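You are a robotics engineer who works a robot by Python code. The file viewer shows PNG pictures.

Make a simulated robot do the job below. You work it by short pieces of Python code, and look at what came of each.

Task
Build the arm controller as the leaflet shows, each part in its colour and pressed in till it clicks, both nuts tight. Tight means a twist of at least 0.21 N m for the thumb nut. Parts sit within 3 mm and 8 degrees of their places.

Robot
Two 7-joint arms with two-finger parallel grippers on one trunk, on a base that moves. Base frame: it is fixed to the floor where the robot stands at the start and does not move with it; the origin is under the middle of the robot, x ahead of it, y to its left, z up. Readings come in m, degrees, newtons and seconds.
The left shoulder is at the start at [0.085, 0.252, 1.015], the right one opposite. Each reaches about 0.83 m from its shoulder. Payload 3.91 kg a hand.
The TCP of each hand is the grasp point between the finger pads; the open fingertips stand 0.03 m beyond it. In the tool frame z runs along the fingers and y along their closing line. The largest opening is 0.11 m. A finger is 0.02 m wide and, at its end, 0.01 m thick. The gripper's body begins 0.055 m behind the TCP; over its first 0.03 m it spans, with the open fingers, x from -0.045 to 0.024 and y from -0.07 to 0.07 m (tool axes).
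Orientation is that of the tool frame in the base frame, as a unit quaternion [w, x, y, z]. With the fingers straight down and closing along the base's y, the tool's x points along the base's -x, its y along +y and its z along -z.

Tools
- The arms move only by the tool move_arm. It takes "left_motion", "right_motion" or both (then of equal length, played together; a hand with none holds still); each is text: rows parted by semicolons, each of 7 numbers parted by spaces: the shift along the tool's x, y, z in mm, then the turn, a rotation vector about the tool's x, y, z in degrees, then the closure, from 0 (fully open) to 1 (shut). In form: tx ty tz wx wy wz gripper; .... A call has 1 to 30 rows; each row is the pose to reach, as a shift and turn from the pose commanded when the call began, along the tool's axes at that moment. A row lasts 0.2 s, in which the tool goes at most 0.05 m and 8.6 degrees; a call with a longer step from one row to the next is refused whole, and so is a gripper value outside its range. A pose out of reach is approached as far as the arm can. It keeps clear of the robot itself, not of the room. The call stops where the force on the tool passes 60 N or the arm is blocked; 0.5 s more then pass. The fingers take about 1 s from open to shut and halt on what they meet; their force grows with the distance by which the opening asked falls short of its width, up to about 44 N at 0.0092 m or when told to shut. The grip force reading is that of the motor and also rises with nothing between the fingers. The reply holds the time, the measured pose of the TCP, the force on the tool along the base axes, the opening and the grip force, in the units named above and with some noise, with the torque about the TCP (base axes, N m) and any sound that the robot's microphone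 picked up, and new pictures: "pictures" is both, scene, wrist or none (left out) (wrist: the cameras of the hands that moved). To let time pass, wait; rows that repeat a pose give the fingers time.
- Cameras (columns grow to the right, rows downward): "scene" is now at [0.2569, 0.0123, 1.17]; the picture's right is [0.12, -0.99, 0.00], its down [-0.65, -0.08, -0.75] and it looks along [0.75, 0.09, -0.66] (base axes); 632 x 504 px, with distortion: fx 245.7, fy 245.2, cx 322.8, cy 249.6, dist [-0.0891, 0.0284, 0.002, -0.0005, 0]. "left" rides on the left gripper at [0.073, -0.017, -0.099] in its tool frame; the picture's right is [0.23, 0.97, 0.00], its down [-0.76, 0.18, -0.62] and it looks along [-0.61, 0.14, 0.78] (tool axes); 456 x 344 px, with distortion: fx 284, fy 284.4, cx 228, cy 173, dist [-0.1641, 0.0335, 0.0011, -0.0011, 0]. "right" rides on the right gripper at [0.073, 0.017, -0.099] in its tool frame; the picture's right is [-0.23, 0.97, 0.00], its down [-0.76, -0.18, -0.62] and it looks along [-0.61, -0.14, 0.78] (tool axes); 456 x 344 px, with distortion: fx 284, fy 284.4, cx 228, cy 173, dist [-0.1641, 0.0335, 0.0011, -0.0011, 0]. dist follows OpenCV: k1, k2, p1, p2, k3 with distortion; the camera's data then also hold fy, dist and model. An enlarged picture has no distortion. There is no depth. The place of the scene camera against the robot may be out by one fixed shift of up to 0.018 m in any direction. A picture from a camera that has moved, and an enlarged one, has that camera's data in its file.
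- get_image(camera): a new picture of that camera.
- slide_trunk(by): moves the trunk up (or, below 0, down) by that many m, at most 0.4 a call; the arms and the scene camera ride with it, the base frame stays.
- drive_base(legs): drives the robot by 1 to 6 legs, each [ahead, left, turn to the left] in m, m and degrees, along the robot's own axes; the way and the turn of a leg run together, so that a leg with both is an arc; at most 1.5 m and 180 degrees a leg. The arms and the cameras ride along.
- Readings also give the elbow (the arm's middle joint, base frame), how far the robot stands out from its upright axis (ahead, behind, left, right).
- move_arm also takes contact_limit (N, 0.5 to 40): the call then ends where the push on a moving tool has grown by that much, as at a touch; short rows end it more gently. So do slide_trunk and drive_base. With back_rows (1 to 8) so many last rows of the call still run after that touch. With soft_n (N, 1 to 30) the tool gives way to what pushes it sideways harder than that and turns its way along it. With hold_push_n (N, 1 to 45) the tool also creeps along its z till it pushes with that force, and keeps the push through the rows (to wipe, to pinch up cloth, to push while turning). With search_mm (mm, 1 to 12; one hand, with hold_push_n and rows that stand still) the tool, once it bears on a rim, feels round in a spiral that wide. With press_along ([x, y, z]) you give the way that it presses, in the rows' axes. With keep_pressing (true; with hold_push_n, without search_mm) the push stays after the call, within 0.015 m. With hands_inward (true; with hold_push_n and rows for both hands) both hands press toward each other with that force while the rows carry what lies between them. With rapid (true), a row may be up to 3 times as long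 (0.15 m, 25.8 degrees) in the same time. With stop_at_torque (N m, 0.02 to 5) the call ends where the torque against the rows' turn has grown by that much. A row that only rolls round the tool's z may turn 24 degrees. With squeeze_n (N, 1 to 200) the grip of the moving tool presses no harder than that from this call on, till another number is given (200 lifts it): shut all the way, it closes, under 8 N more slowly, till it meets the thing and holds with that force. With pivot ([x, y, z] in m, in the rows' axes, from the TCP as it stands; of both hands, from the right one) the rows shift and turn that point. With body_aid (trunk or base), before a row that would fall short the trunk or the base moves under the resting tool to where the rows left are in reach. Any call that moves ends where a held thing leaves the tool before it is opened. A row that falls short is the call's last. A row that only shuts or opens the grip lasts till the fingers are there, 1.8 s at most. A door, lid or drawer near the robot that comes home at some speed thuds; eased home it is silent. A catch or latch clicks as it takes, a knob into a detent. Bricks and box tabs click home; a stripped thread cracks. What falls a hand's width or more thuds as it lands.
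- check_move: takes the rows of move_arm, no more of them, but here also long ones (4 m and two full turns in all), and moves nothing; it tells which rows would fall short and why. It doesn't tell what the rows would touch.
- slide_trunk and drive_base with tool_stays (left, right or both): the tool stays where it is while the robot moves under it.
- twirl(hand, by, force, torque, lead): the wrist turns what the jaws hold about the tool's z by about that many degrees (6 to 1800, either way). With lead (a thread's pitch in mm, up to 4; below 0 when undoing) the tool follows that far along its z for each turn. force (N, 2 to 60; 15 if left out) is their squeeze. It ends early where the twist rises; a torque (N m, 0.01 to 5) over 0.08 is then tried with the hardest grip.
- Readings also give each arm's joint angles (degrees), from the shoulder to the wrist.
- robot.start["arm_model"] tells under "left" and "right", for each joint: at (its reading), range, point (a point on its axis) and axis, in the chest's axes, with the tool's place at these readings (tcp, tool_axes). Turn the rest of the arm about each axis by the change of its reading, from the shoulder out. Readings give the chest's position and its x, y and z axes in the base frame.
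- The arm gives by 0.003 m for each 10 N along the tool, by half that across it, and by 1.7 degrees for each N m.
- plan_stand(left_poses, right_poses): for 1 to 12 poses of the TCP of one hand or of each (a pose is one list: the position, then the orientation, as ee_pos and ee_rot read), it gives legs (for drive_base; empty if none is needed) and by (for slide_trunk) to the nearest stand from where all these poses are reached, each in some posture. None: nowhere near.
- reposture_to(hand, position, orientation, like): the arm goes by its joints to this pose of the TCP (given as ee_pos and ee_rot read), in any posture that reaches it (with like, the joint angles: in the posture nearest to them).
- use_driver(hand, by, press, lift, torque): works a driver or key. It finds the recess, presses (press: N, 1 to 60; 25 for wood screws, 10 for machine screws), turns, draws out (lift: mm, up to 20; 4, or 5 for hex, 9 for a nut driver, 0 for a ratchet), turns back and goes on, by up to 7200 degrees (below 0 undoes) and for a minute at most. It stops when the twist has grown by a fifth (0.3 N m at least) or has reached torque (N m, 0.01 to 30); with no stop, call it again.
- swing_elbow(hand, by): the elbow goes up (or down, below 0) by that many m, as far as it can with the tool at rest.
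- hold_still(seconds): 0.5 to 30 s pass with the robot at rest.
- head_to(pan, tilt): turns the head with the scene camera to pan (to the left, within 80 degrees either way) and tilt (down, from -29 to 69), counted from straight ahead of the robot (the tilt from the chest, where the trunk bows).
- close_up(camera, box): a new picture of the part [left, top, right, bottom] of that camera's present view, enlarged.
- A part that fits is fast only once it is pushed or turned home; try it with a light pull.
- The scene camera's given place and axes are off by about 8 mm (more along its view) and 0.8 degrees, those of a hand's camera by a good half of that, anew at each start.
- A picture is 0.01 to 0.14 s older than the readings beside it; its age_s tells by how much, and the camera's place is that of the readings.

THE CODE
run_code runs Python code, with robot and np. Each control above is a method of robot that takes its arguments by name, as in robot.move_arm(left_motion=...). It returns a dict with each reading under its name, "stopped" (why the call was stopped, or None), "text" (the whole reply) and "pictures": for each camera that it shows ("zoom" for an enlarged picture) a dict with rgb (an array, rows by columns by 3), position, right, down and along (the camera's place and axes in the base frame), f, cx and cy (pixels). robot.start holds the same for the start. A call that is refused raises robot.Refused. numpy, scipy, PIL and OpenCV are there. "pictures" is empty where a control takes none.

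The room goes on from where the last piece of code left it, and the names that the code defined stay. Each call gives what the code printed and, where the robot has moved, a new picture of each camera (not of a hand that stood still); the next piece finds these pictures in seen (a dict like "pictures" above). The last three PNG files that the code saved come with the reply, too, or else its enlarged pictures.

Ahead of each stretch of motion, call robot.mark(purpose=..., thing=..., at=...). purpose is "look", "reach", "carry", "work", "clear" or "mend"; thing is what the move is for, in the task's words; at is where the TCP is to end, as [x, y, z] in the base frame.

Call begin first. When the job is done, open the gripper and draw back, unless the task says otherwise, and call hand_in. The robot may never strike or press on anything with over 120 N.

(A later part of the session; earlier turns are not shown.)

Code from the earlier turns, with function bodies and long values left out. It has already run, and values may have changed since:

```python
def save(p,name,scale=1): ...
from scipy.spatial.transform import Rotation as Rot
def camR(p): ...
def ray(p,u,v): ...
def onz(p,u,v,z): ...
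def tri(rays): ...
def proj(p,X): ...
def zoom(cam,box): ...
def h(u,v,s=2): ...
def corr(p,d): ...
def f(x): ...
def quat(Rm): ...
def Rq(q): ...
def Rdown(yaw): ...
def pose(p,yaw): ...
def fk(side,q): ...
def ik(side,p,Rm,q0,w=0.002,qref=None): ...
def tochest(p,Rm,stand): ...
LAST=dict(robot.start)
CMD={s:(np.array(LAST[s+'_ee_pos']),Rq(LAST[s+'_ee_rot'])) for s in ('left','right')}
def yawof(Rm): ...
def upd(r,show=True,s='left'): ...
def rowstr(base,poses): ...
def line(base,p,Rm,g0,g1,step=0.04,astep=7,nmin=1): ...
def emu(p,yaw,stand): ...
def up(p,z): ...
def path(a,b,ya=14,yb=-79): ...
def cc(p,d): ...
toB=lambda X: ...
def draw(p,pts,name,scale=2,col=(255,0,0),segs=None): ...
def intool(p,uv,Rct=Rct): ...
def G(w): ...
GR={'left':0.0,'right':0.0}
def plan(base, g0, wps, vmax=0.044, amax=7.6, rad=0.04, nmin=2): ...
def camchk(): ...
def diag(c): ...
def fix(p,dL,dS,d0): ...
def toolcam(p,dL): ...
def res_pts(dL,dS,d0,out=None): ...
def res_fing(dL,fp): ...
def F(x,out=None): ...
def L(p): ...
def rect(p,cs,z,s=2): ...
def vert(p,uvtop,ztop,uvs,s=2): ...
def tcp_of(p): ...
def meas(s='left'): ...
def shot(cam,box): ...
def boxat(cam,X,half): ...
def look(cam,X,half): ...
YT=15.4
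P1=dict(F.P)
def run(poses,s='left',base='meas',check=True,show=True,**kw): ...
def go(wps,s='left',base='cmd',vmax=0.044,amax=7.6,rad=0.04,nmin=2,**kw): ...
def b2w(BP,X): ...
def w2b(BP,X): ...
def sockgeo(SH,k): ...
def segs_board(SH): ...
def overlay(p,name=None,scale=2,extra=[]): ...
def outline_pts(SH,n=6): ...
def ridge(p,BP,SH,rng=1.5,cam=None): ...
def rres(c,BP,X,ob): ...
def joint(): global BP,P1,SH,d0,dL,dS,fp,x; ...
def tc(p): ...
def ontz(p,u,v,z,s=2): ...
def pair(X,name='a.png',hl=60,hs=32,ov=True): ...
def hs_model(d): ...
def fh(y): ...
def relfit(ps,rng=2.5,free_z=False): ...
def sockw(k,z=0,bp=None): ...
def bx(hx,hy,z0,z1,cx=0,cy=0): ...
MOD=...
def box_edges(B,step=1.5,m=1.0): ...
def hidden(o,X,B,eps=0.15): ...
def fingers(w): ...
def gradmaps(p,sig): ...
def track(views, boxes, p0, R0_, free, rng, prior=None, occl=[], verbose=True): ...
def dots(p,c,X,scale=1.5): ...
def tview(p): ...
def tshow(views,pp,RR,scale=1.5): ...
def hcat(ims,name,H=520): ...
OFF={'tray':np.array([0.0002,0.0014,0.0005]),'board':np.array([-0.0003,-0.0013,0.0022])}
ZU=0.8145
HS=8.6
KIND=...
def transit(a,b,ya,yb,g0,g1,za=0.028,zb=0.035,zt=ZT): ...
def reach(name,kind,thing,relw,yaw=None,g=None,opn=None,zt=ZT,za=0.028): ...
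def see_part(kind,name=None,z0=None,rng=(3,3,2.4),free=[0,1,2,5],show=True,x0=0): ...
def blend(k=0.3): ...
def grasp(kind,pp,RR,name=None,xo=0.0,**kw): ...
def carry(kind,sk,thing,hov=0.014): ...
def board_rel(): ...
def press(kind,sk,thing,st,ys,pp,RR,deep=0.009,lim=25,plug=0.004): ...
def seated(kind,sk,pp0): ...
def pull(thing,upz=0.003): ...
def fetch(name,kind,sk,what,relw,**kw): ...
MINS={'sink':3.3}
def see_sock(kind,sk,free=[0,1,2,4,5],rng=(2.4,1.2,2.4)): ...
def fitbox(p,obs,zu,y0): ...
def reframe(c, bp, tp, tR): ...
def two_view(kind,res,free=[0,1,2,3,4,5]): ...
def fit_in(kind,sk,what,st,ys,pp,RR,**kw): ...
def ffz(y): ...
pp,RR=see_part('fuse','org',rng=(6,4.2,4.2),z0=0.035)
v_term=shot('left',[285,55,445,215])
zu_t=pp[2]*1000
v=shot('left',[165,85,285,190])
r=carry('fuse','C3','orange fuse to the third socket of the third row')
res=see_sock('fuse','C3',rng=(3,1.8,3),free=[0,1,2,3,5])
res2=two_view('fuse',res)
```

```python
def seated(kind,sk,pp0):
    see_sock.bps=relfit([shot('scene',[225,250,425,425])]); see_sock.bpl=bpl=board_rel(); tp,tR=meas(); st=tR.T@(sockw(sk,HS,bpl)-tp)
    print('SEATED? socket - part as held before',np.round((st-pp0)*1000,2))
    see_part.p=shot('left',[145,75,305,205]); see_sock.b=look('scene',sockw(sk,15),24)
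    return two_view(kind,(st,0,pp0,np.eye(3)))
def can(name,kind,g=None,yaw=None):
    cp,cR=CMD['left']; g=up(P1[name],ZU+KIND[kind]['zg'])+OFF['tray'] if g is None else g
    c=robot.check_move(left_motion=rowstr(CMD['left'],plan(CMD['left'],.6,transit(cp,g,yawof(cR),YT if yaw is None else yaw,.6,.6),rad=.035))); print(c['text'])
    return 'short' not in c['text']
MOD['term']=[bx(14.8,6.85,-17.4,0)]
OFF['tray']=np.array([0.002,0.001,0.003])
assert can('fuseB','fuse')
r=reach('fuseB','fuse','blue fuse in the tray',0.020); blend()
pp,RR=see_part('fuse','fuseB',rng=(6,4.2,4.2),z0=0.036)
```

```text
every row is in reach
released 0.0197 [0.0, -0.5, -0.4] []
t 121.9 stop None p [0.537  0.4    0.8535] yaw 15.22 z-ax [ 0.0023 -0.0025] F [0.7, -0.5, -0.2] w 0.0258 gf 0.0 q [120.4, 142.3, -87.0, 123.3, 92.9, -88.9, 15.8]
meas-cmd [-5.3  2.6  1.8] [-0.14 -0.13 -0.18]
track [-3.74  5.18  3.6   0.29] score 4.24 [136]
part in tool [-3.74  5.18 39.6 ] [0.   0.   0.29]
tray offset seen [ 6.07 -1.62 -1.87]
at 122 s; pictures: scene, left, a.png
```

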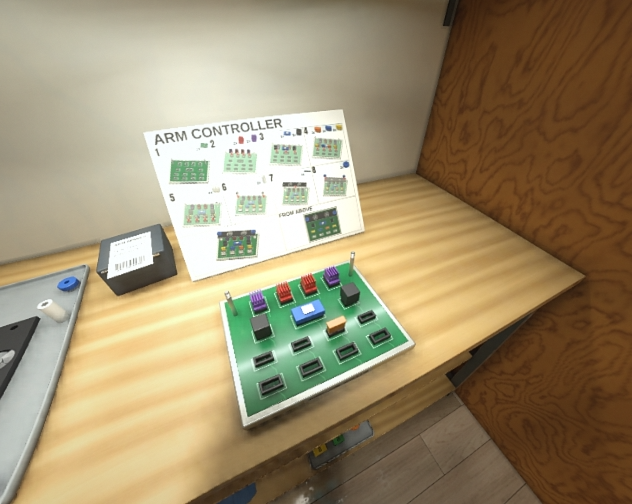

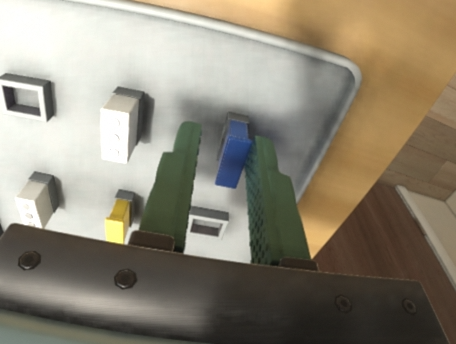

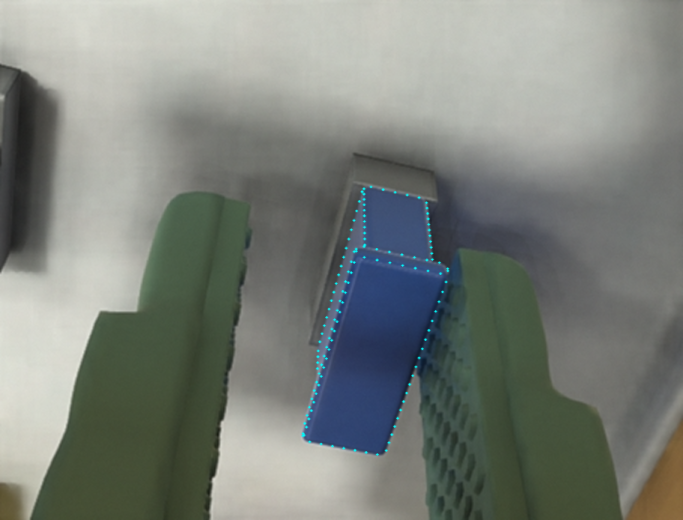

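```python
print(P1['fuseB'],OFF,CMD['left'][0],meas()[0],LAST['left_ee_pos'])
print({k:np.round(v,4) for k,v in P1.items()})
print(LAST['text'])
```

```text
[0.5384 0.4049 0.8349] {'tray': array([0.002, 0.001, 0.003]), 'board': array([0.   , 0.   , 0.002])} [0.5423 0.3974 0.8517] [0.537  0.4    0.8535] [0.5356, 0.4004, 0.853]
{'nut1': array([0.5701, 0.1529, 0.8209]), 'h1': array([0.5797, 0.2107, 0.8154]), 'h2': array([0.8022, 0.2689, 0.8152]), 'fan1': array([0.6448, 0.2276, 0.8136]), 'fan2': array([0.738 , 0.2522, 0.8134]), 'term1': array([0.5542, 0.3472, 0.8328]), 'term2': array([0.6417, 0.3086, 0.8328]), 'term4': array([0.7712, 0.405 , 0.8332]), 'sp1': array([0.7353, 0.3804, 0.8518]), 'sp2': array([0.8112, 0.2056, 0.8508]), 'nut2': array([0.8957, 0.2335, 0.8208]), 'fuseB': array([0.5384, 0.4049, 0.8349]), 'org': array([0.7858, 0.3472, 0.8352]), 'term3': array([0.7563, 0.4632, 0.8334]), 'chip': array([0.6815, 0.4428, 0.8311]), 'yel1': array([0.6267, 0.3664, 0.8343]), 'yel2': array([0.8441, 0.4248, 0.8346]), 'pur1': array([0.5694, 0.2892, 0.8369]), 'red1': array([0.6098, 0.4224, 0.838 ]), 'pur2': array([0.6975, 0.3852, 0.836 ]), 'rel1': array([0.7128, 0.3274, 0.8405]), 'red2': array([0.8589, 0.3664, 0.8366]), 'rel2': array([0.8281, 0.4826, 0.84  ])}
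clock: 121.9
left_ee_pos: [0.5356, 0.4004, 0.853]
left_ee_rot: [0.001, -0.132, 0.991, -0.001]
left_wrist_force: [0.7, -0.5, -0.2]
left_moment: [-0.01, 0.02, 0.0]
left_width: 0.0258
left_gripper_force: 0.0
left_joint angles: [120.4, 142.3, -87.0, 123.3, 92.9, -88.9, 15.8]
left_elbow: [0.2252, 0.3728, 1.0479]
right_ee_pos: [0.4666, -0.6033, 0.9997]
right_ee_rot: [0.001, 0.17, 0.985, 0.0]
right_wrist_force: [-0.9, 0.2, 0.0]
right_moment: [0.0, 0.0, -0.01]
right_width: 0.1098
right_gripper_force: 0.0
right_joint angles: [142.8, 74.5, -79.9, 121.8, -70.0, 110.7, -128.5]
right_elbow: [0.2089, -0.7288, 1.0695]
left joints allow a turn about the tool's z of: [180.0, -150.0]
trunk travel left (down, up): [-0.288, 0.226]
robot x, y, heading: [0.218, -0.1321, -19.6]
stands out: [0.443, 0.317, 0.667, 0.635]
chest position: [0.2811, -0.1535, 1.0392]
chest axes: [[0.7797, -0.2771, -0.5614], [0.3349, 0.9423, 0.0], [0.529, -0.188, 0.8275]]
head pan, tilt: [6.7, 41.0]
at 122 s; pictures: none, as the robot has not moved
```

```python
cR=CMD['left'][1]; print(np.linalg.svd(cR)[1])
def ortho(M): U,_,Vt=np.linalg.svd(M); return U@Vt
def run(poses,s='left',base='cmd',check=True,show=True,**kw):
    CMD[s]=(CMD[s][0],ortho(CMD[s][1])); b=meas(s) if base=='meas' else CMD[s]
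    assert len(poses)<=30,len(poses)
    rows=rowstr(b,poses)
    if check:
        c=robot.check_move(**{s+'_motion':rows})
        if 'short' in c['text']: print('NOT MOVED:',c['text']); raise RuntimeError('short')
    r=upd(robot.move_arm(**{s+'_motion':rows},**kw),show,s); GR[s]=poses[-1][2]
    if r['stopped'] or 'hold_push_n' in kw or 'soft_n' in kw: CMD[s]=meas(s)
    else:
        cp,cR=CMD[s]; CMD[s]=(cp+cR@b[1].T@(poses[-1][0]-b[0]),ortho(cR@b[1].T@poses[-1][1]))
    ex=[l for l in r['text'].split('\n') if not any(l.startswith(k) for k in ('clock','left_','right_','trunk tr','robot x','stands out','chest','head pan','left joints','right joints'))]
    if ex and show: print('   ',ex)
    return r
cR=ortho(cR); CMD['left']=(up(P1['fuseB'],ZU)-cR@pp,cR); print(CMD['left'][0],yawof(cR),cR[:,2])
def grasp(kind,pp,RR,name=None,xo=0.0,**kw):
    K=KIND[kind]; cp,cR=CMD['left']
    if name: cp=up(P1[name],ZU)-cR@pp; print('tray arrival error',np.round((cp-CMD['left'][0])*1000,1)); CMD['left']=(cp,cR)
    X=cp+cR@pp; Rg=Rdown(yawof(cR@RR)); g=X-Rg@np.array([xo,-0.0002,K['zg']])
    return run([(g,Rg,GR['left']),(g,Rg,G(K['w']+0.006)),(g,Rg,1.0)],check=False,**kw)
OFF['board']=np.array([0,0,0.002])
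r=grasp('fuse',pp,RR); assert 0.009<r['left_width']<0.0125
r=carry('fuse','C2','blue fuse to the second socket of the third row')
res=see_sock('fuse','C2',rng=(3,1.8,3),free=[0,1,2,3,5]); res2=two_view('fuse',res)
```

```text
[0.9876 0.9865 0.986 ]
[0.5362 0.399  0.8541] 15.347201733041395 [ 0.0007 -0.0007 -1.    ]
t 123.2 stop None p [0.5397 0.4072 0.8483] yaw 15.16 z-ax [0.0026 0.0007] F [-0.2, -0.2, -0.5] w 0.0107 gf 43.9 q [120.4, 141.6, -87.9, 121.8, 92.4, -88.1, 15.1]
t 127.6 stop None p [ 0.6616 -0.2221  0.8761] yaw -78.53 z-ax [-0.0002 -0.0016] F [0.2, 0.2, -0.1] w 0.0107 gf 43.4 q [126.3, 25.1, -84.7, 111.6, 93.9, -95.0, 27.6]
meas-cmd [ 4.5 -0.3 -3.1] [-0.09  0.01  0.19]
board shift mm/deg [ 0.21 -0.07 -0.01 -0.15] n [147] med 0.029
board shift mm/deg [-0.33  0.62  0.53 -0.06] n [111, 104] med 0.048
track [ 1.87  0.01 -0.54 -0.42 -2.14] score 3.85 [65]
part in tool [ 1.87  0.01 33.46] [-0.42  0.   -2.14]
socket in tool [ 2.   -4.46 46.41] yaw err -0.25 socket-part [-0.27 -4.47 12.55]
track [-0.52 -0.34  0.14 -0.82  0.76  2.68] score 3.44 [68, 58]
two views: part in tool [ 1.73 -0.31 34.01] [-1.22  0.79  0.53] socket-part [ 0.26 -4.15 12.4 ]
at 128 s; pictures: scene, left, a.png
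```

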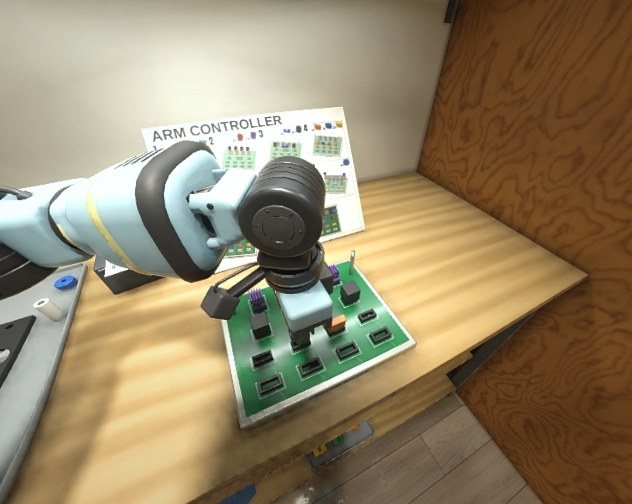

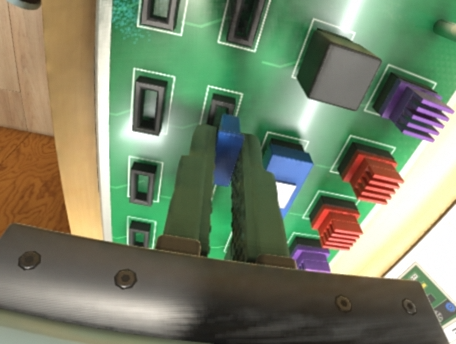

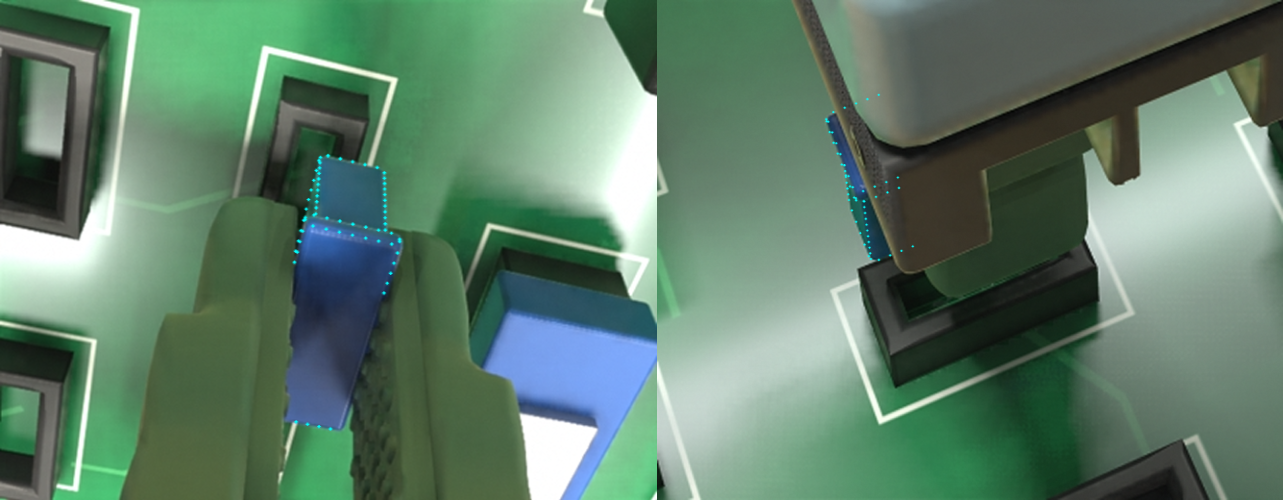

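```python
def noyaw(res):
    st,ys,pp,RR=res; v=Rot.from_matrix(RR).as_rotvec(); v[2]=0; return st,ys,pp,Rot.from_rotvec(v).as_matrix()
_=fit_in('fuse','C2','blue fuse',*noyaw(res2),deep=0.008)
```

```text
arrival error [ 4.8 -1.1 -3.6]
t 129.7 stop None p [ 0.6564 -0.2224  0.8637] yaw -78.53 z-ax [-0.0013 -0.0093] F [-1.5, -2.3, 19.6] w 0.0107 gf 43.9 q [124.9, 25.4, -85.2, 112.6, 92.2, -94.0, 28.2]
    ['heard: snap']
t 130.6 stop None p [ 0.6565 -0.2224  0.8638] yaw -78.53 z-ax [-0.0033 -0.0078] F [0.0, -6.2, -5.3] w 0.0107 gf 43.8 q [124.9, 25.4, -85.0, 112.8, 92.4, -94.1, 28.4]
board shift mm/deg [ 0.2  -0.03  0.03 -0.15] n [141] med 0.032
board shift mm/deg [-1.06 -0.33  0.03 -0.01] n [83, 100] med 0.035
SEATED? socket - part as held before [-1.08  0.11  0.65]
track [-0.09  0.34  0.28 -1.55  0.97 -0.22] score 3.42 [67, 53]
two views: part in tool [ 1.64  0.03 34.29] [-1.55  0.97 -0.22] socket-part [-0.98 -0.22  0.37]
at 131 s; pictures: scene, left, a.png
```

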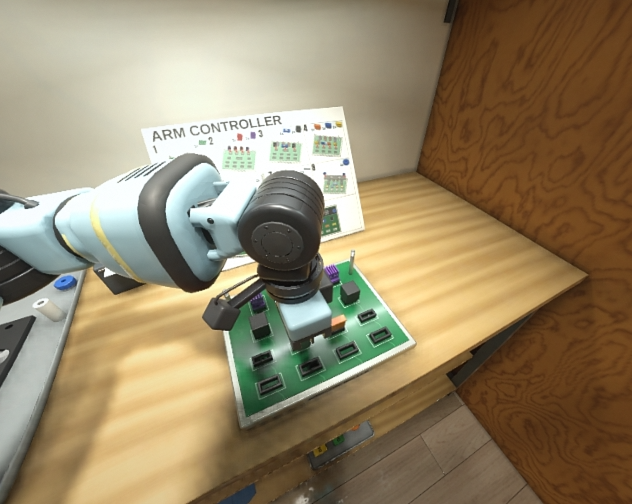

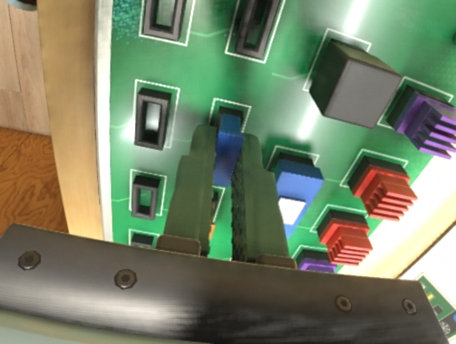

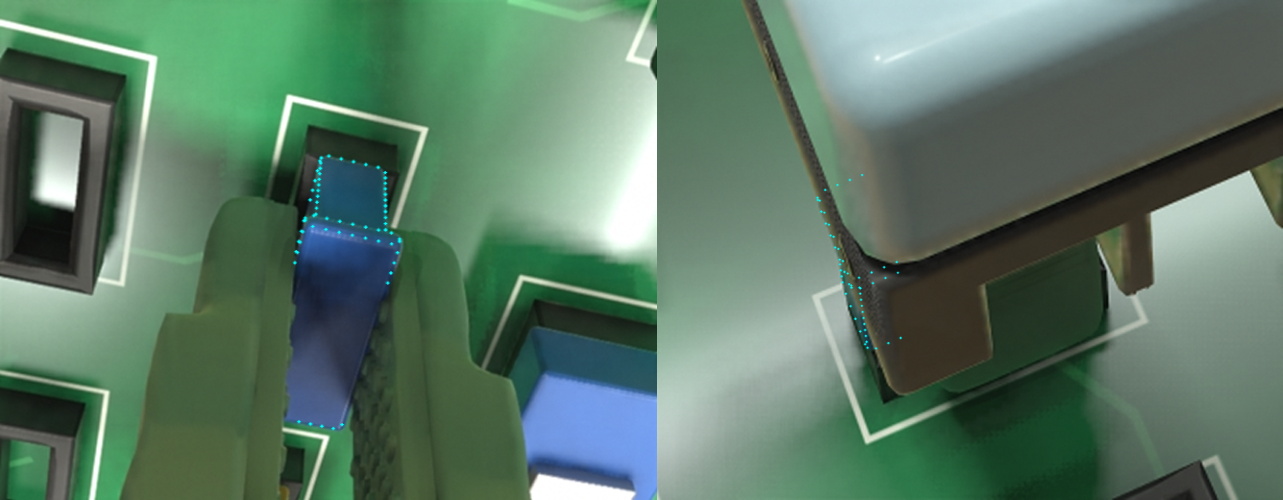

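```python
def in_hand(kind,zprior=0.45):
    K=KIND[kind]; p=shot('left',[145,75,305,205]); vs=[tview(p)]
    pp,RR=track(vs,MOD[kind],np.array([0,-0.0002,K['zg']]),np.eye(3),[0,1,2,3],[3,0.6,1.2,0],prior=[20,2,zprior,2])
    see_part.im=tshow(vs,pp,RR,2)[0]; see_part.p=p; print('in hand',np.round(pp*1000,2),np.round(np.degrees(Rot.from_matrix(RR).as_rotvec()),2)); return pp,RR
def see_sock2(kind,sk):
    bps=relfit([shot('scene',[225,250,425,425])]); bpl=board_rel(); tp,tR=meas(); st=tR.T@(sockw(sk,HS,bpl)-tp)
    pp,RR=in_hand(kind); ys=np.degrees(bpl[3])-90-yawof(tR); see_sock.bpl=bpl; see_sock.bps=bps
    print('socket in tool',np.round(st*1000,2),'yaw err %.2f'%ys,'socket-part',np.round((st-pp)*1000,2))
    b=look('scene',sockw(sk,15),26); see_sock.b=b; hcat([see_part.im,b['rgb']],'a.png',450)
    return st,ys,pp,RR
def seated(kind,sk,pp0):
    bpl=board_rel(); tp,tR=meas(); st=tR.T@(sockw(sk,HS,bpl)-tp); pp,RR=in_hand(kind)
    print('SEATED? socket - part',np.round((st-pp)*1000,2),' as held before',np.round((st-pp0)*1000,2))
    hcat([see_part.im,look('scene',sockw(sk,15),24)['rgb']],'a.png',400)
def fetch(name,kind,sk,what,relw,**kw):
    assert can(name,kind)
    r=reach(name,kind,what+' in the tray',relw,**kw); blend()
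    pp,RR=see_part(kind,name,rng=(6,4.2,4.2),z0=KIND[kind]['zg']+0.002,show=False); hcat([see_part.im],'t.png',350)
    assert np.abs(pp[:2]).max()<0.0065 and abs(pp[2]-KIND[kind]['zg']-.002)<0.006 and track.score>MINS[kind], 'check the picture'
    r=grasp(kind,pp,RR,name); assert abs(r['left_width']-KIND[kind]['w']+0.001)<0.002,'grip'
    r=carry(kind,sk,what+' to its socket'); assert not r['stopped']
    return see_sock2(kind,sk)
MINS['fuse']=3.5
OFF['tray']=np.array([0.003,0.0005,0.002]); OFF['board']=np.array([-0.003,0,0.003])
res=fetch('yel1','fuse','C1','first yellow fuse',0.020)
```

```text
every row is in reach
released 0.0196 [0.1, -0.4, -0.1] []
t 135.9 stop None p [0.6258 0.3724 0.8515] yaw 15.61 z-ax [0.0026 0.0011] F [0.3, -0.6, 0.8] w 0.0258 gf 0.0 q [109.2, 126.9, -80.1, 118.0, 96.9, -83.4, 26.7]
meas-cmd [-3.9  5.5  1. ] [ 0.06 -0.15  0.21]
track [ 1.67 -4.56  1.6   0.48] score 4.76 [136]
part in tool [ 1.67 -4.56 37.6 ] [0.   0.   0.48]
tray offset seen [ 2.64 -4.33 -1.6 ]
tray arrival error [-2.6  4.3  1.6]
t 137.0 stop None p [0.626  0.366  0.8493] yaw 14.98 z-ax [0.0004 0.0007] F [0.0, -0.3, 0.7] w 0.0106 gf 44.0 q [110.4, 126.6, -81.1, 119.0, 96.0, -83.8, 27.2]
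t 141.0 stop None p [ 0.6418 -0.1649  0.8786] yaw -78.65 z-ax [0.0031 0.0037] F [0.5, 0.0, 0.3] w 0.0106 gf 44.0 q [124.7, 33.8, -81.5, 123.3, 94.8, -97.3, 30.6]
meas-cmd [-0.5 -2.  -1.5] [ 0.21 -0.18  0.07]
board shift mm/deg [ 0.21 -0.06  0.03 -0.15] n [155] med 0.039
board shift mm/deg [-0.54  1.91 -0.27 -0.09] n [79, 68] med 0.053
track [-0.22 -0.28  0.15  0.08] score 5.11 [64]
in hand [-0.22 -0.48 34.15] [0.08 0.   0.  ]
socket in tool [ 3.13  3.62 49.79] yaw err -0.16 socket-part [ 3.35  4.11 15.64]
at 141 s; pictures: scene, left, t.png, a.png
```

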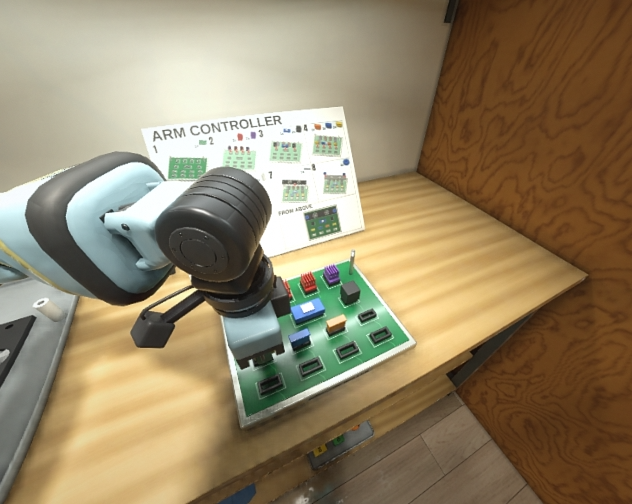

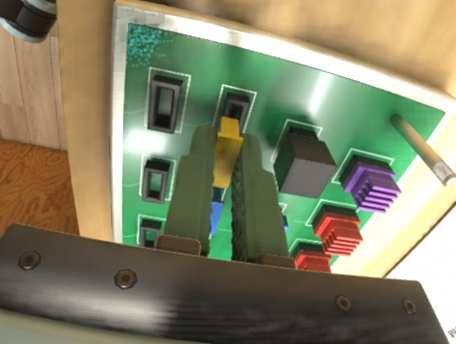

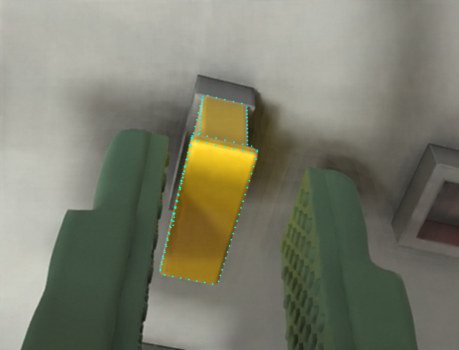

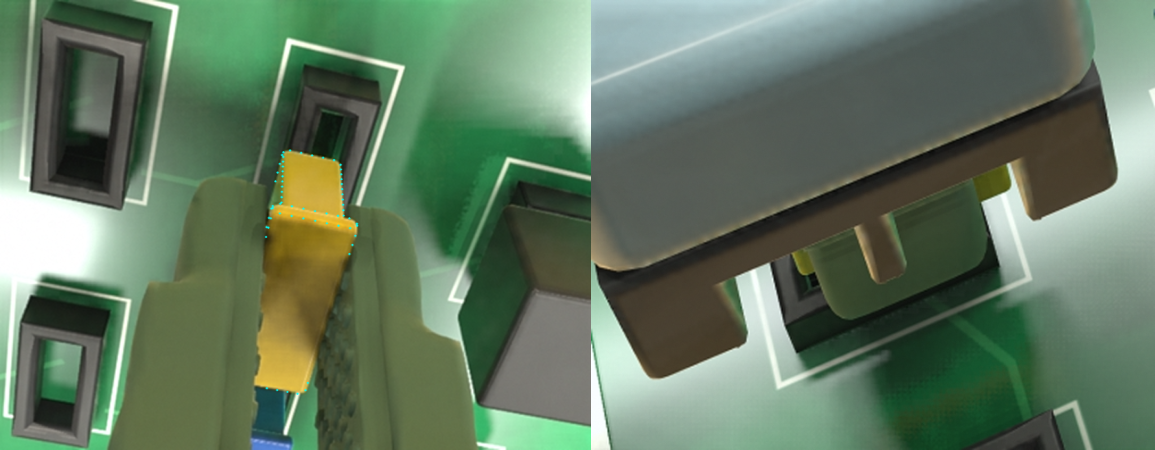

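```python
_=fit_in('fuse','C1','yellow fuse',*noyaw(res),deep=0.008)
```

```text
arrival error [ 0.  -3.8 -1.2]
t 143.1 stop None p [ 0.6457 -0.161   0.8652] yaw -78.75 z-ax [ 0.001  -0.0032] F [-5.2, 0.9, 20.8] w 0.0106 gf 44.2 q [124.1, 35.2, -83.1, 123.6, 93.3, -95.6, 29.4]
    ['heard: snap']
t 143.9 stop None p [ 0.6461 -0.1614  0.8652] yaw -78.76 z-ax [-0.0049 -0.0015] F [-1.7, -2.5, -5.3] w 0.0106 gf 44.0 q [124.1, 35.3, -82.9, 123.8, 93.6, -95.6, 29.4]
board shift mm/deg [ 0.09  0.11 -0.05 -0.19] n [59, 61] med 0.05
track [ 0.1  -0.37 -0.55  0.03] score 5.11 [64]
in hand [ 0.1  -0.57 33.45] [0.03 0.   0.  ]
SEATED? socket - part [-1.15  0.12  2.6 ]  as held before [-0.83  0.03  1.89]
at 144 s; pictures: scene, left, a.png
```

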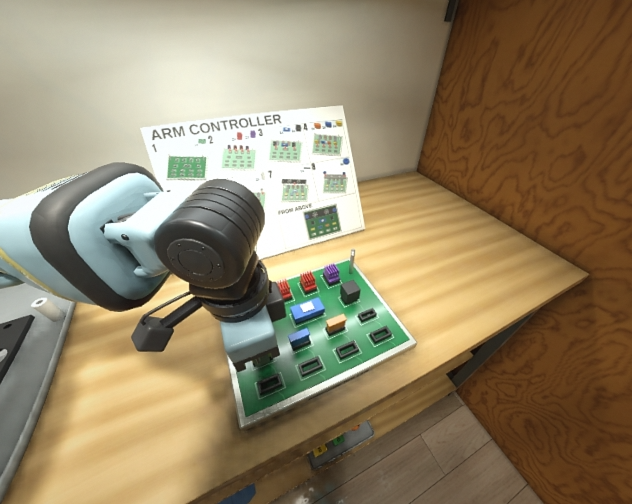

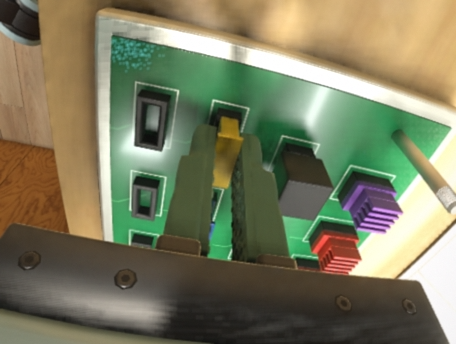

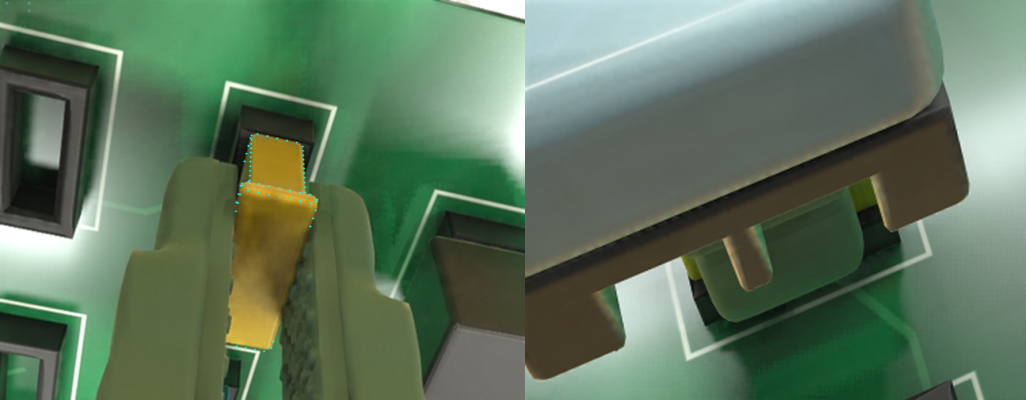

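```python
KIND['fuse']['open']=0.032; KIND['term']['open']=0.034
OFF['tray']=np.array([0.002,0.0,0.003]); OFF['board']=np.array([-0.002,0,0.003])
DONE={'A1':'sink','A2':'sink','A3':'sink','A4':'sink','B1':'relay','B2':'chip','B3':'relay','C1':'fuse','C2':'fuse','C3':'fuse'}
def audit(keys,name='c.png'):
    bps=relfit([shot('scene',[225,250,425,425])]); ims=[]
    for k in keys:
        b=look('scene',sockw(k,18),22); far=(np.array([0,0,5.]),np.eye(3))
        vs=[(b,L(b),far,0.1)]; S=sockw(k,HS,bps); Rp=Rdown(np.degrees(bps[3])-90)
        pp,RR=track(vs,MOD[DONE[k]],S,Rp,[0,1,2,3,4,5],[0,0,3,0,0,0],prior=[.5,.3,5,3,3,3],verbose=False)
        print(k,'off (tool axes, z down)',np.round(Rp.T@(pp-S)*1000,2),np.round(np.degrees(Rot.from_matrix(Rp.T@RR).as_rotvec()),1),'%.1f'%track.score)
        ims+=tshow(vs,pp,RR,1)
    if name: hcat(ims,name,300)
def fetch(name,kind,sk,what,relw,aud=[],**kw):
    assert can(name,kind)
    r=reach(name,kind,what+' in the tray',relw,**kw); blend()
    if aud: audit(aud)
    pp,RR=see_part(kind,name,rng=(6,4.8,4.2),z0=KIND[kind]['zg']+0.002,show=False); hcat([see_part.im],'t.png',350)
    assert np.abs(pp[:2]).max()<0.0068 and abs(pp[2]-KIND[kind]['zg']-.002)<0.006 and track.score>MINS[kind], 'check the picture'
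    r=grasp(kind,pp,RR,name); assert abs(r['left_width']-KIND[kind]['w']+0.001)<0.002,'grip'
    r=carry(kind,sk,what+' to its socket'); assert not r['stopped']
    return see_sock2(kind,sk)
res=fetch('yel2','fuse','C4','second yellow fuse',0.020,aud=['C1','C2','C3','B1'])
res2=two_view('fuse',res)
```

```text
every row is in reach
released 0.0198 [-0.6, 0.3, 1.0] []
t 149.4 stop None p [0.8495 0.4293 0.8522] yaw 15.52 z-ax [-0.0038  0.0025] F [0.4, 0.6, 1.0] w 0.0327 gf 0.0 q [116.3, 85.3, -77.0, 60.3, 86.9, -94.1, 9.8]
meas-cmd [3.5 4.4 0.7] [0.14 0.22 0.12]
board shift mm/deg [ 0.2  -0.01 -0.   -0.14] n [217] med 0.035
C1 off (tool axes, z down) [-0.6  -0.01 -0.04] [ 1.2 -0.6  0.1] 4.1
C2 off (tool axes, z down) [ 0.22 -0.11 -0.15] [ 0.3 -1.3  0.2] 3.6
C3 off (tool axes, z down) [-0.41 -0.28 -0.28] [-0.4  0.5 -0.4] 3.7
B1 off (tool axes, z down) [-0.95 -0.18 -1.03] [ 0.   0.4 -0.4] 3.5
track [ 6.06 -2.89  0.73  0.39] score 4.65 [136]
part in tool [ 6.06 -2.89 36.73] [0.   0.   0.39]
tray offset seen [-3.11 -4.37  0.27]
tray arrival error [ 3.1  4.4 -0.3]
t 150.4 stop None p [0.8436 0.4241 0.8489] yaw 15.03 z-ax [-0.0018  0.0041] F [-0.8, 1.1, -0.5] w 0.0108 gf 43.8 q [115.6, 86.7, -77.2, 63.1, 87.6, -93.5, 10.8]
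t 155.4 stop None p [ 0.6748 -0.3414  0.8814] yaw -78.58 z-ax [-0.003   0.0028] F [-0.5, -0.1, -0.2] w 0.0108 gf 44.2 q [129.1, 4.8, -87.2, 84.4, 94.4, -93.8, 20.9]
meas-cmd [-3.8 -1.8  1.3] [0.16 0.17 0.14]
board shift mm/deg [ 0.21 -0.09 -0.05 -0.15] n [178] med 0.043
board shift mm/deg [-2.64  1.38  0.07 -0.18] n [58, 79] med 0.036
track [ 0.44 -0.18  0.06  0.22] score 4.75 [65]
in hand [ 0.44 -0.38 34.06] [0.22 0.   0.  ]
socket in tool [ 2.48  3.53 52.2 ] yaw err -0.32 socket-part [ 2.04  3.91 18.14]
track [-0.88  0.28  1.54 -0.07  0.04 -0.22] score 4.10 [65, 57]
two views: part in tool [-0.44 -0.1  35.6 ] [ 0.14  0.04 -0.22] socket-part [ 2.92  3.63 16.6 ]
at 155 s; pictures: scene, left, c.png, t.png, a.png
```

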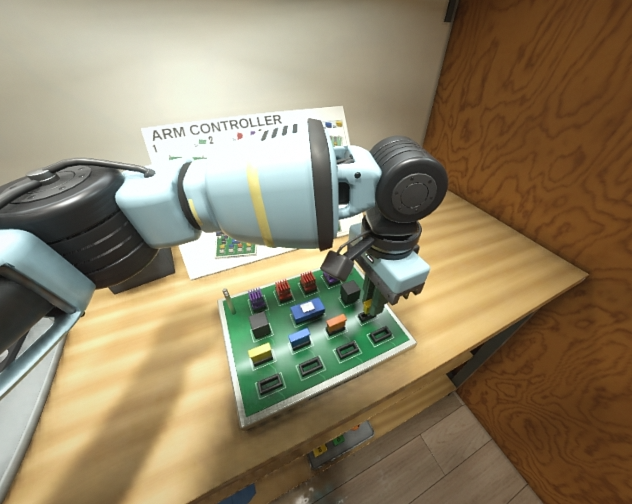

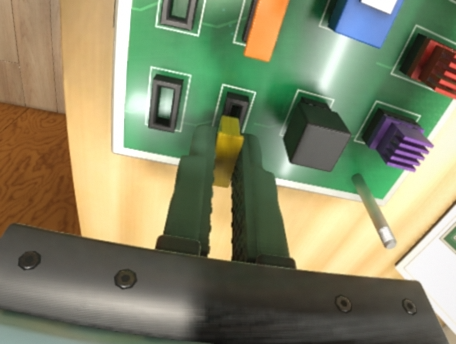

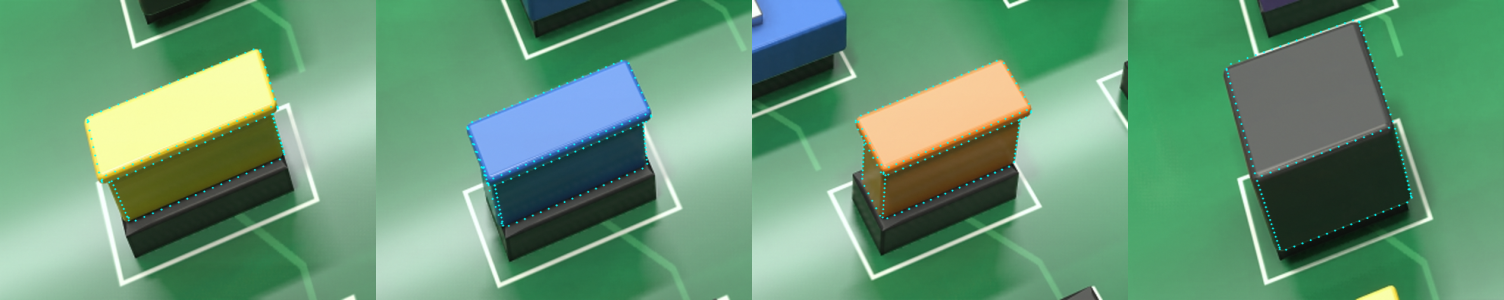

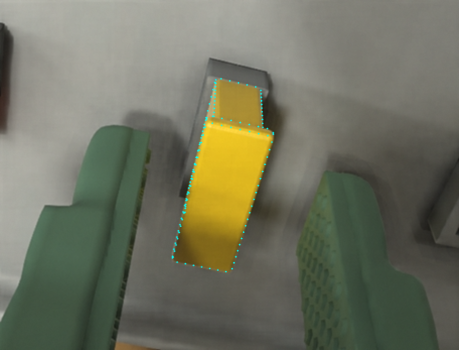

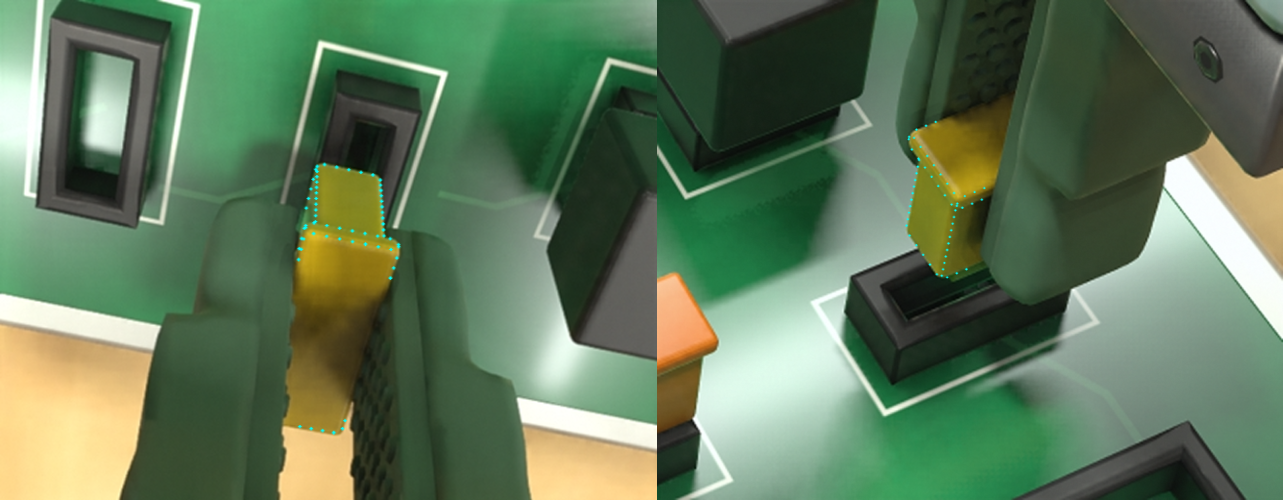

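```python
_=fit_in('fuse','C4','yellow fuse',*noyaw(res2),deep=0.008); DONE['C4']='fuse'
```

```text
arrival error [-0.9 -3.2  1.2]
t 157.4 stop None p [ 0.68   -0.3376  0.8651] yaw -79.02 z-ax [ 0.0019 -0.0039] F [0.7, 1.4, 17.8] w 0.0108 gf 43.8 q [127.3, 5.9, -87.9, 85.5, 92.5, -92.4, 20.3]
    ['heard: snap']
t 158.3 stop None p [ 0.6801 -0.3378  0.8649] yaw -79.02 z-ax [-0.0025 -0.003 ] F [0.1, -3.2, -6.0] w 0.0108 gf 44.3 q [127.3, 6.0, -87.7, 85.8, 92.6, -92.5, 20.4]
board shift mm/deg [-0.56  0.88  0.46 -0.12] n [48, 62] med 0.039
track [ 0.36 -0.15  0.2   0.15] score 4.66 [65]
in hand [ 0.36 -0.35 34.2 ] [0.15 0.   0.  ]
SEATED? socket - part [-1.03 -0.02  1.12]  as held before [-0.22 -0.27 -0.29]
at 158 s; pictures: scene, left, a.png
```

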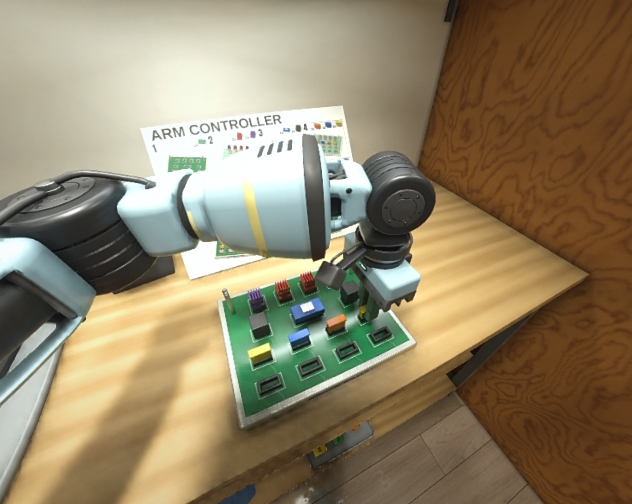

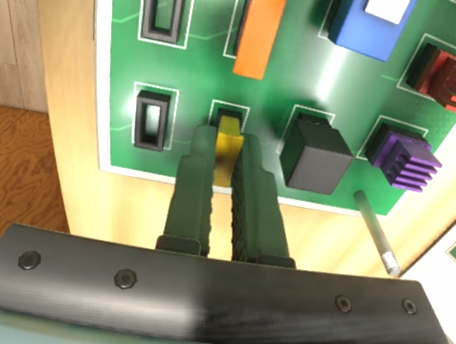

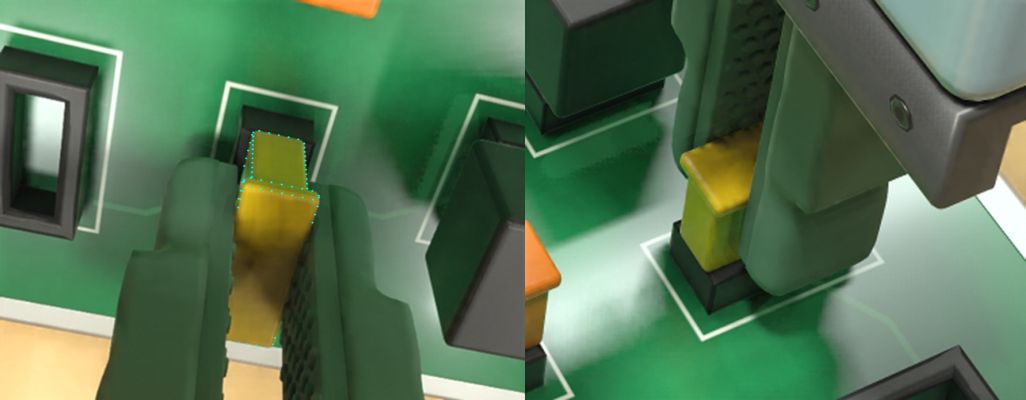

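```python
OFF['tray']=np.array([0.002,-0.002,0.003]); OFF['board']=np.array([-0.001,0.002,0.003])
assert can('term2','term')
r=reach('term2','term','first white terminal in the tray',0.020); blend()
pp,RR=see_part('term','term2',rng=(6,4.8,4.2),z0=0.035)
```

```text
every row is in reach
released 0.0197 [-0.4, -0.2, -0.5] []
t 163.7 stop None p [0.6442 0.3086 0.8489] yaw 15.38 z-ax [-0.0037  0.004 ] F [-0.5, 0.0, 0.1] w 0.0349 gf 0.0 q [113.3, 120.4, -80.4, 125.3, 94.4, -87.0, 40.1]
meas-cmd [ 0.5  2.1 -1.6] [ 0.23  0.21 -0.02]
track [1.72 1.87 0.57 0.55] score 3.99 [117]
part in tool [ 1.72  1.87 35.57] [0.   0.   0.55]
tray offset seen [-0.19 -0.61  0.43]
at 164 s; pictures: scene, left, a.png
```

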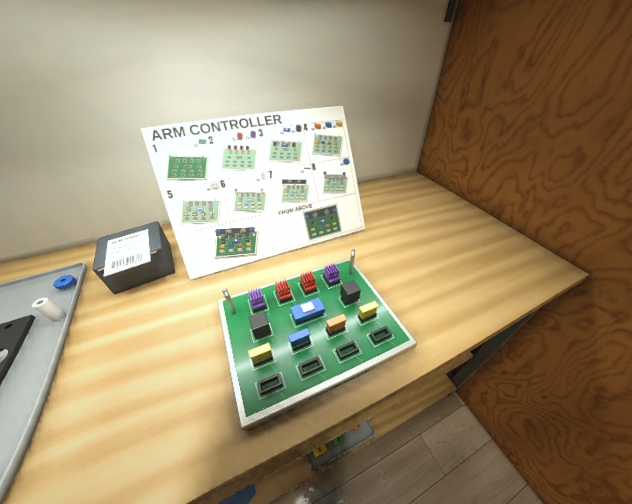

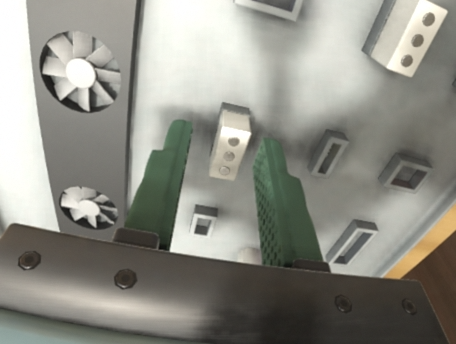

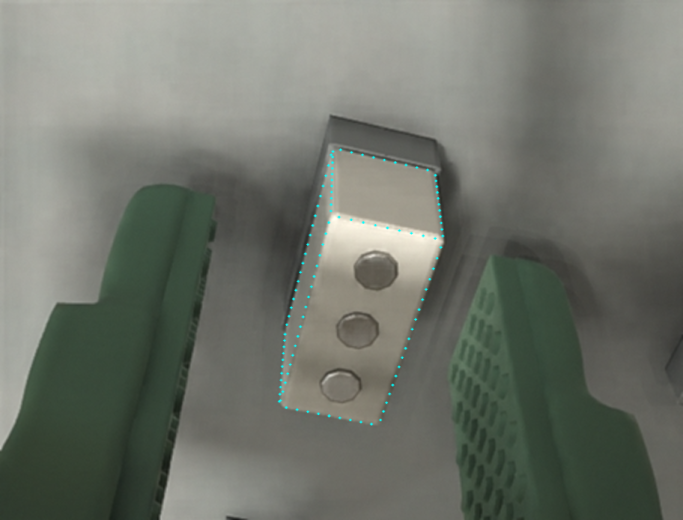

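```python
KIND['term']['zg']=0.0335
r=grasp('term',pp,RR,'term2'); assert abs(r['left_width']-0.013)<0.002
r=carry('term','D4','white terminal to the front-right socket')
res=see_sock2('term','D4'); res2=two_view('term',res)
```

```text
tray arrival error [ 0.2  0.6 -0.4]
t 164.8 stop None p [0.6415 0.3094 0.8475] yaw 14.79 z-ax [ 0.0047 -0.005 ] F [-0.2, -0.2, 2.0] w 0.0127 gf 44.3 q [113.6, 121.1, -81.0, 125.3, 94.6, -86.1, 38.7]
t 169.2 stop None p [ 0.6401 -0.3441  0.8819] yaw -78.78 z-ax [0.0049 0.0005] F [0.4, 0.9, -0.3] w 0.0127 gf 43.7 q [128.6, 3.5, -85.3, 89.8, 93.6, -95.1, 27.4]
meas-cmd [-0.4  1.3  2.3] [ 0.03 -0.28 -0.05]
board shift mm/deg [ 0.22 -0.02 -0.02 -0.13] n [152] med 0.039
board shift mm/deg [-0.83  1.8   0.6  -0.05] n [32, 68] med 0.065
track [ 0.95 -0.17 -0.4   0.83] score 4.78 [56]
in hand [ 0.95 -0.37 33.1 ] [0.83 0.   0.  ]
socket in tool [-1.48 -0.11 52.16] yaw err -0.00 socket-part [-2.42  0.27 19.07]
track [-0.61  0.03  0.73 -0.02 -1.37  0.4 ] score 4.41 [57, 50]
two views: part in tool [ 0.33 -0.36 33.83] [ 0.81 -1.37  0.39] socket-part [-1.81  0.25 18.33]
at 169 s; pictures: scene, left, a.png
```

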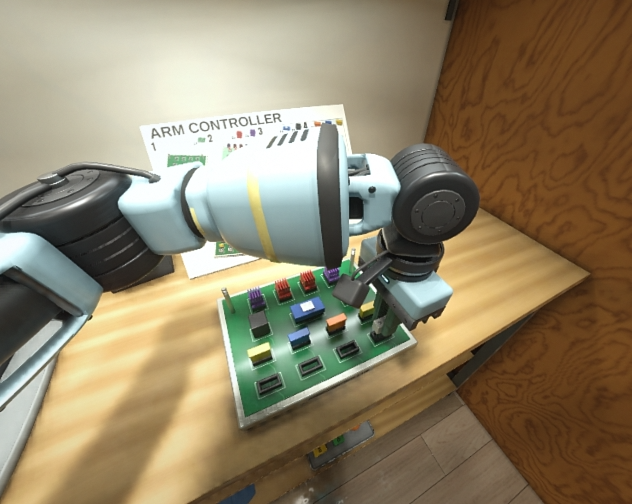

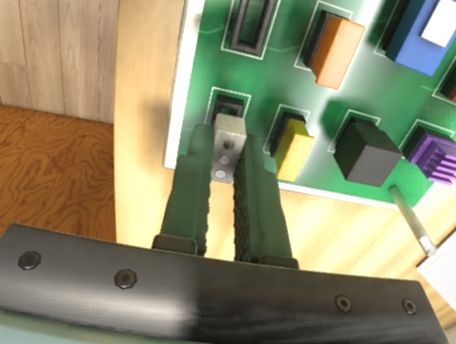

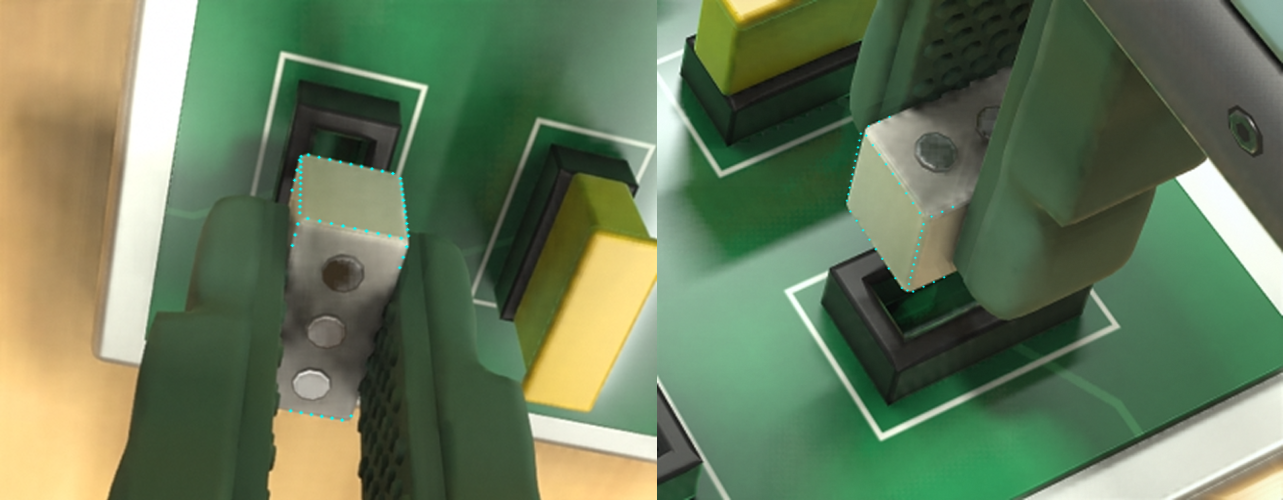

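```python
_=fit_in('term','D4','white terminal',*noyaw(res2),deep=0.0085); DONE['D4']='term'
```

```text
arrival error [ 0.7 -0.5  1.7]
t 171.3 stop None p [ 0.6387 -0.3465  0.8646] yaw -78.66 z-ax [ 0.0085 -0.0046] F [2.8, 0.1, 18.7] w 0.0127 gf 43.4 q [126.7, 3.4, -86.4, 89.9, 91.5, -93.7, 27.4]
    ['heard: snap']
t 172.2 stop None p [ 0.6393 -0.3469  0.863 ] yaw -78.73 z-ax [ 0.003  -0.0007] F [2.4, -1.9, -6.9] w 0.0127 gf 43.7 q [126.7, 3.4, -86.2, 90.0, 91.7, -94.0, 27.5]
board shift mm/deg [-2.17  0.61  0.23 -0.13] n [30, 64] med 0.05
track [ 0.95 -0.18 -0.4   0.81] score 4.91 [56]
in hand [ 0.95 -0.38 33.1 ] [0.81 0.   0.  ]
SEATED? socket - part [-0.6   0.01  0.56]  as held before [ 0.02 -0.01 -0.17]
at 172 s; pictures: scene, left, a.png
```

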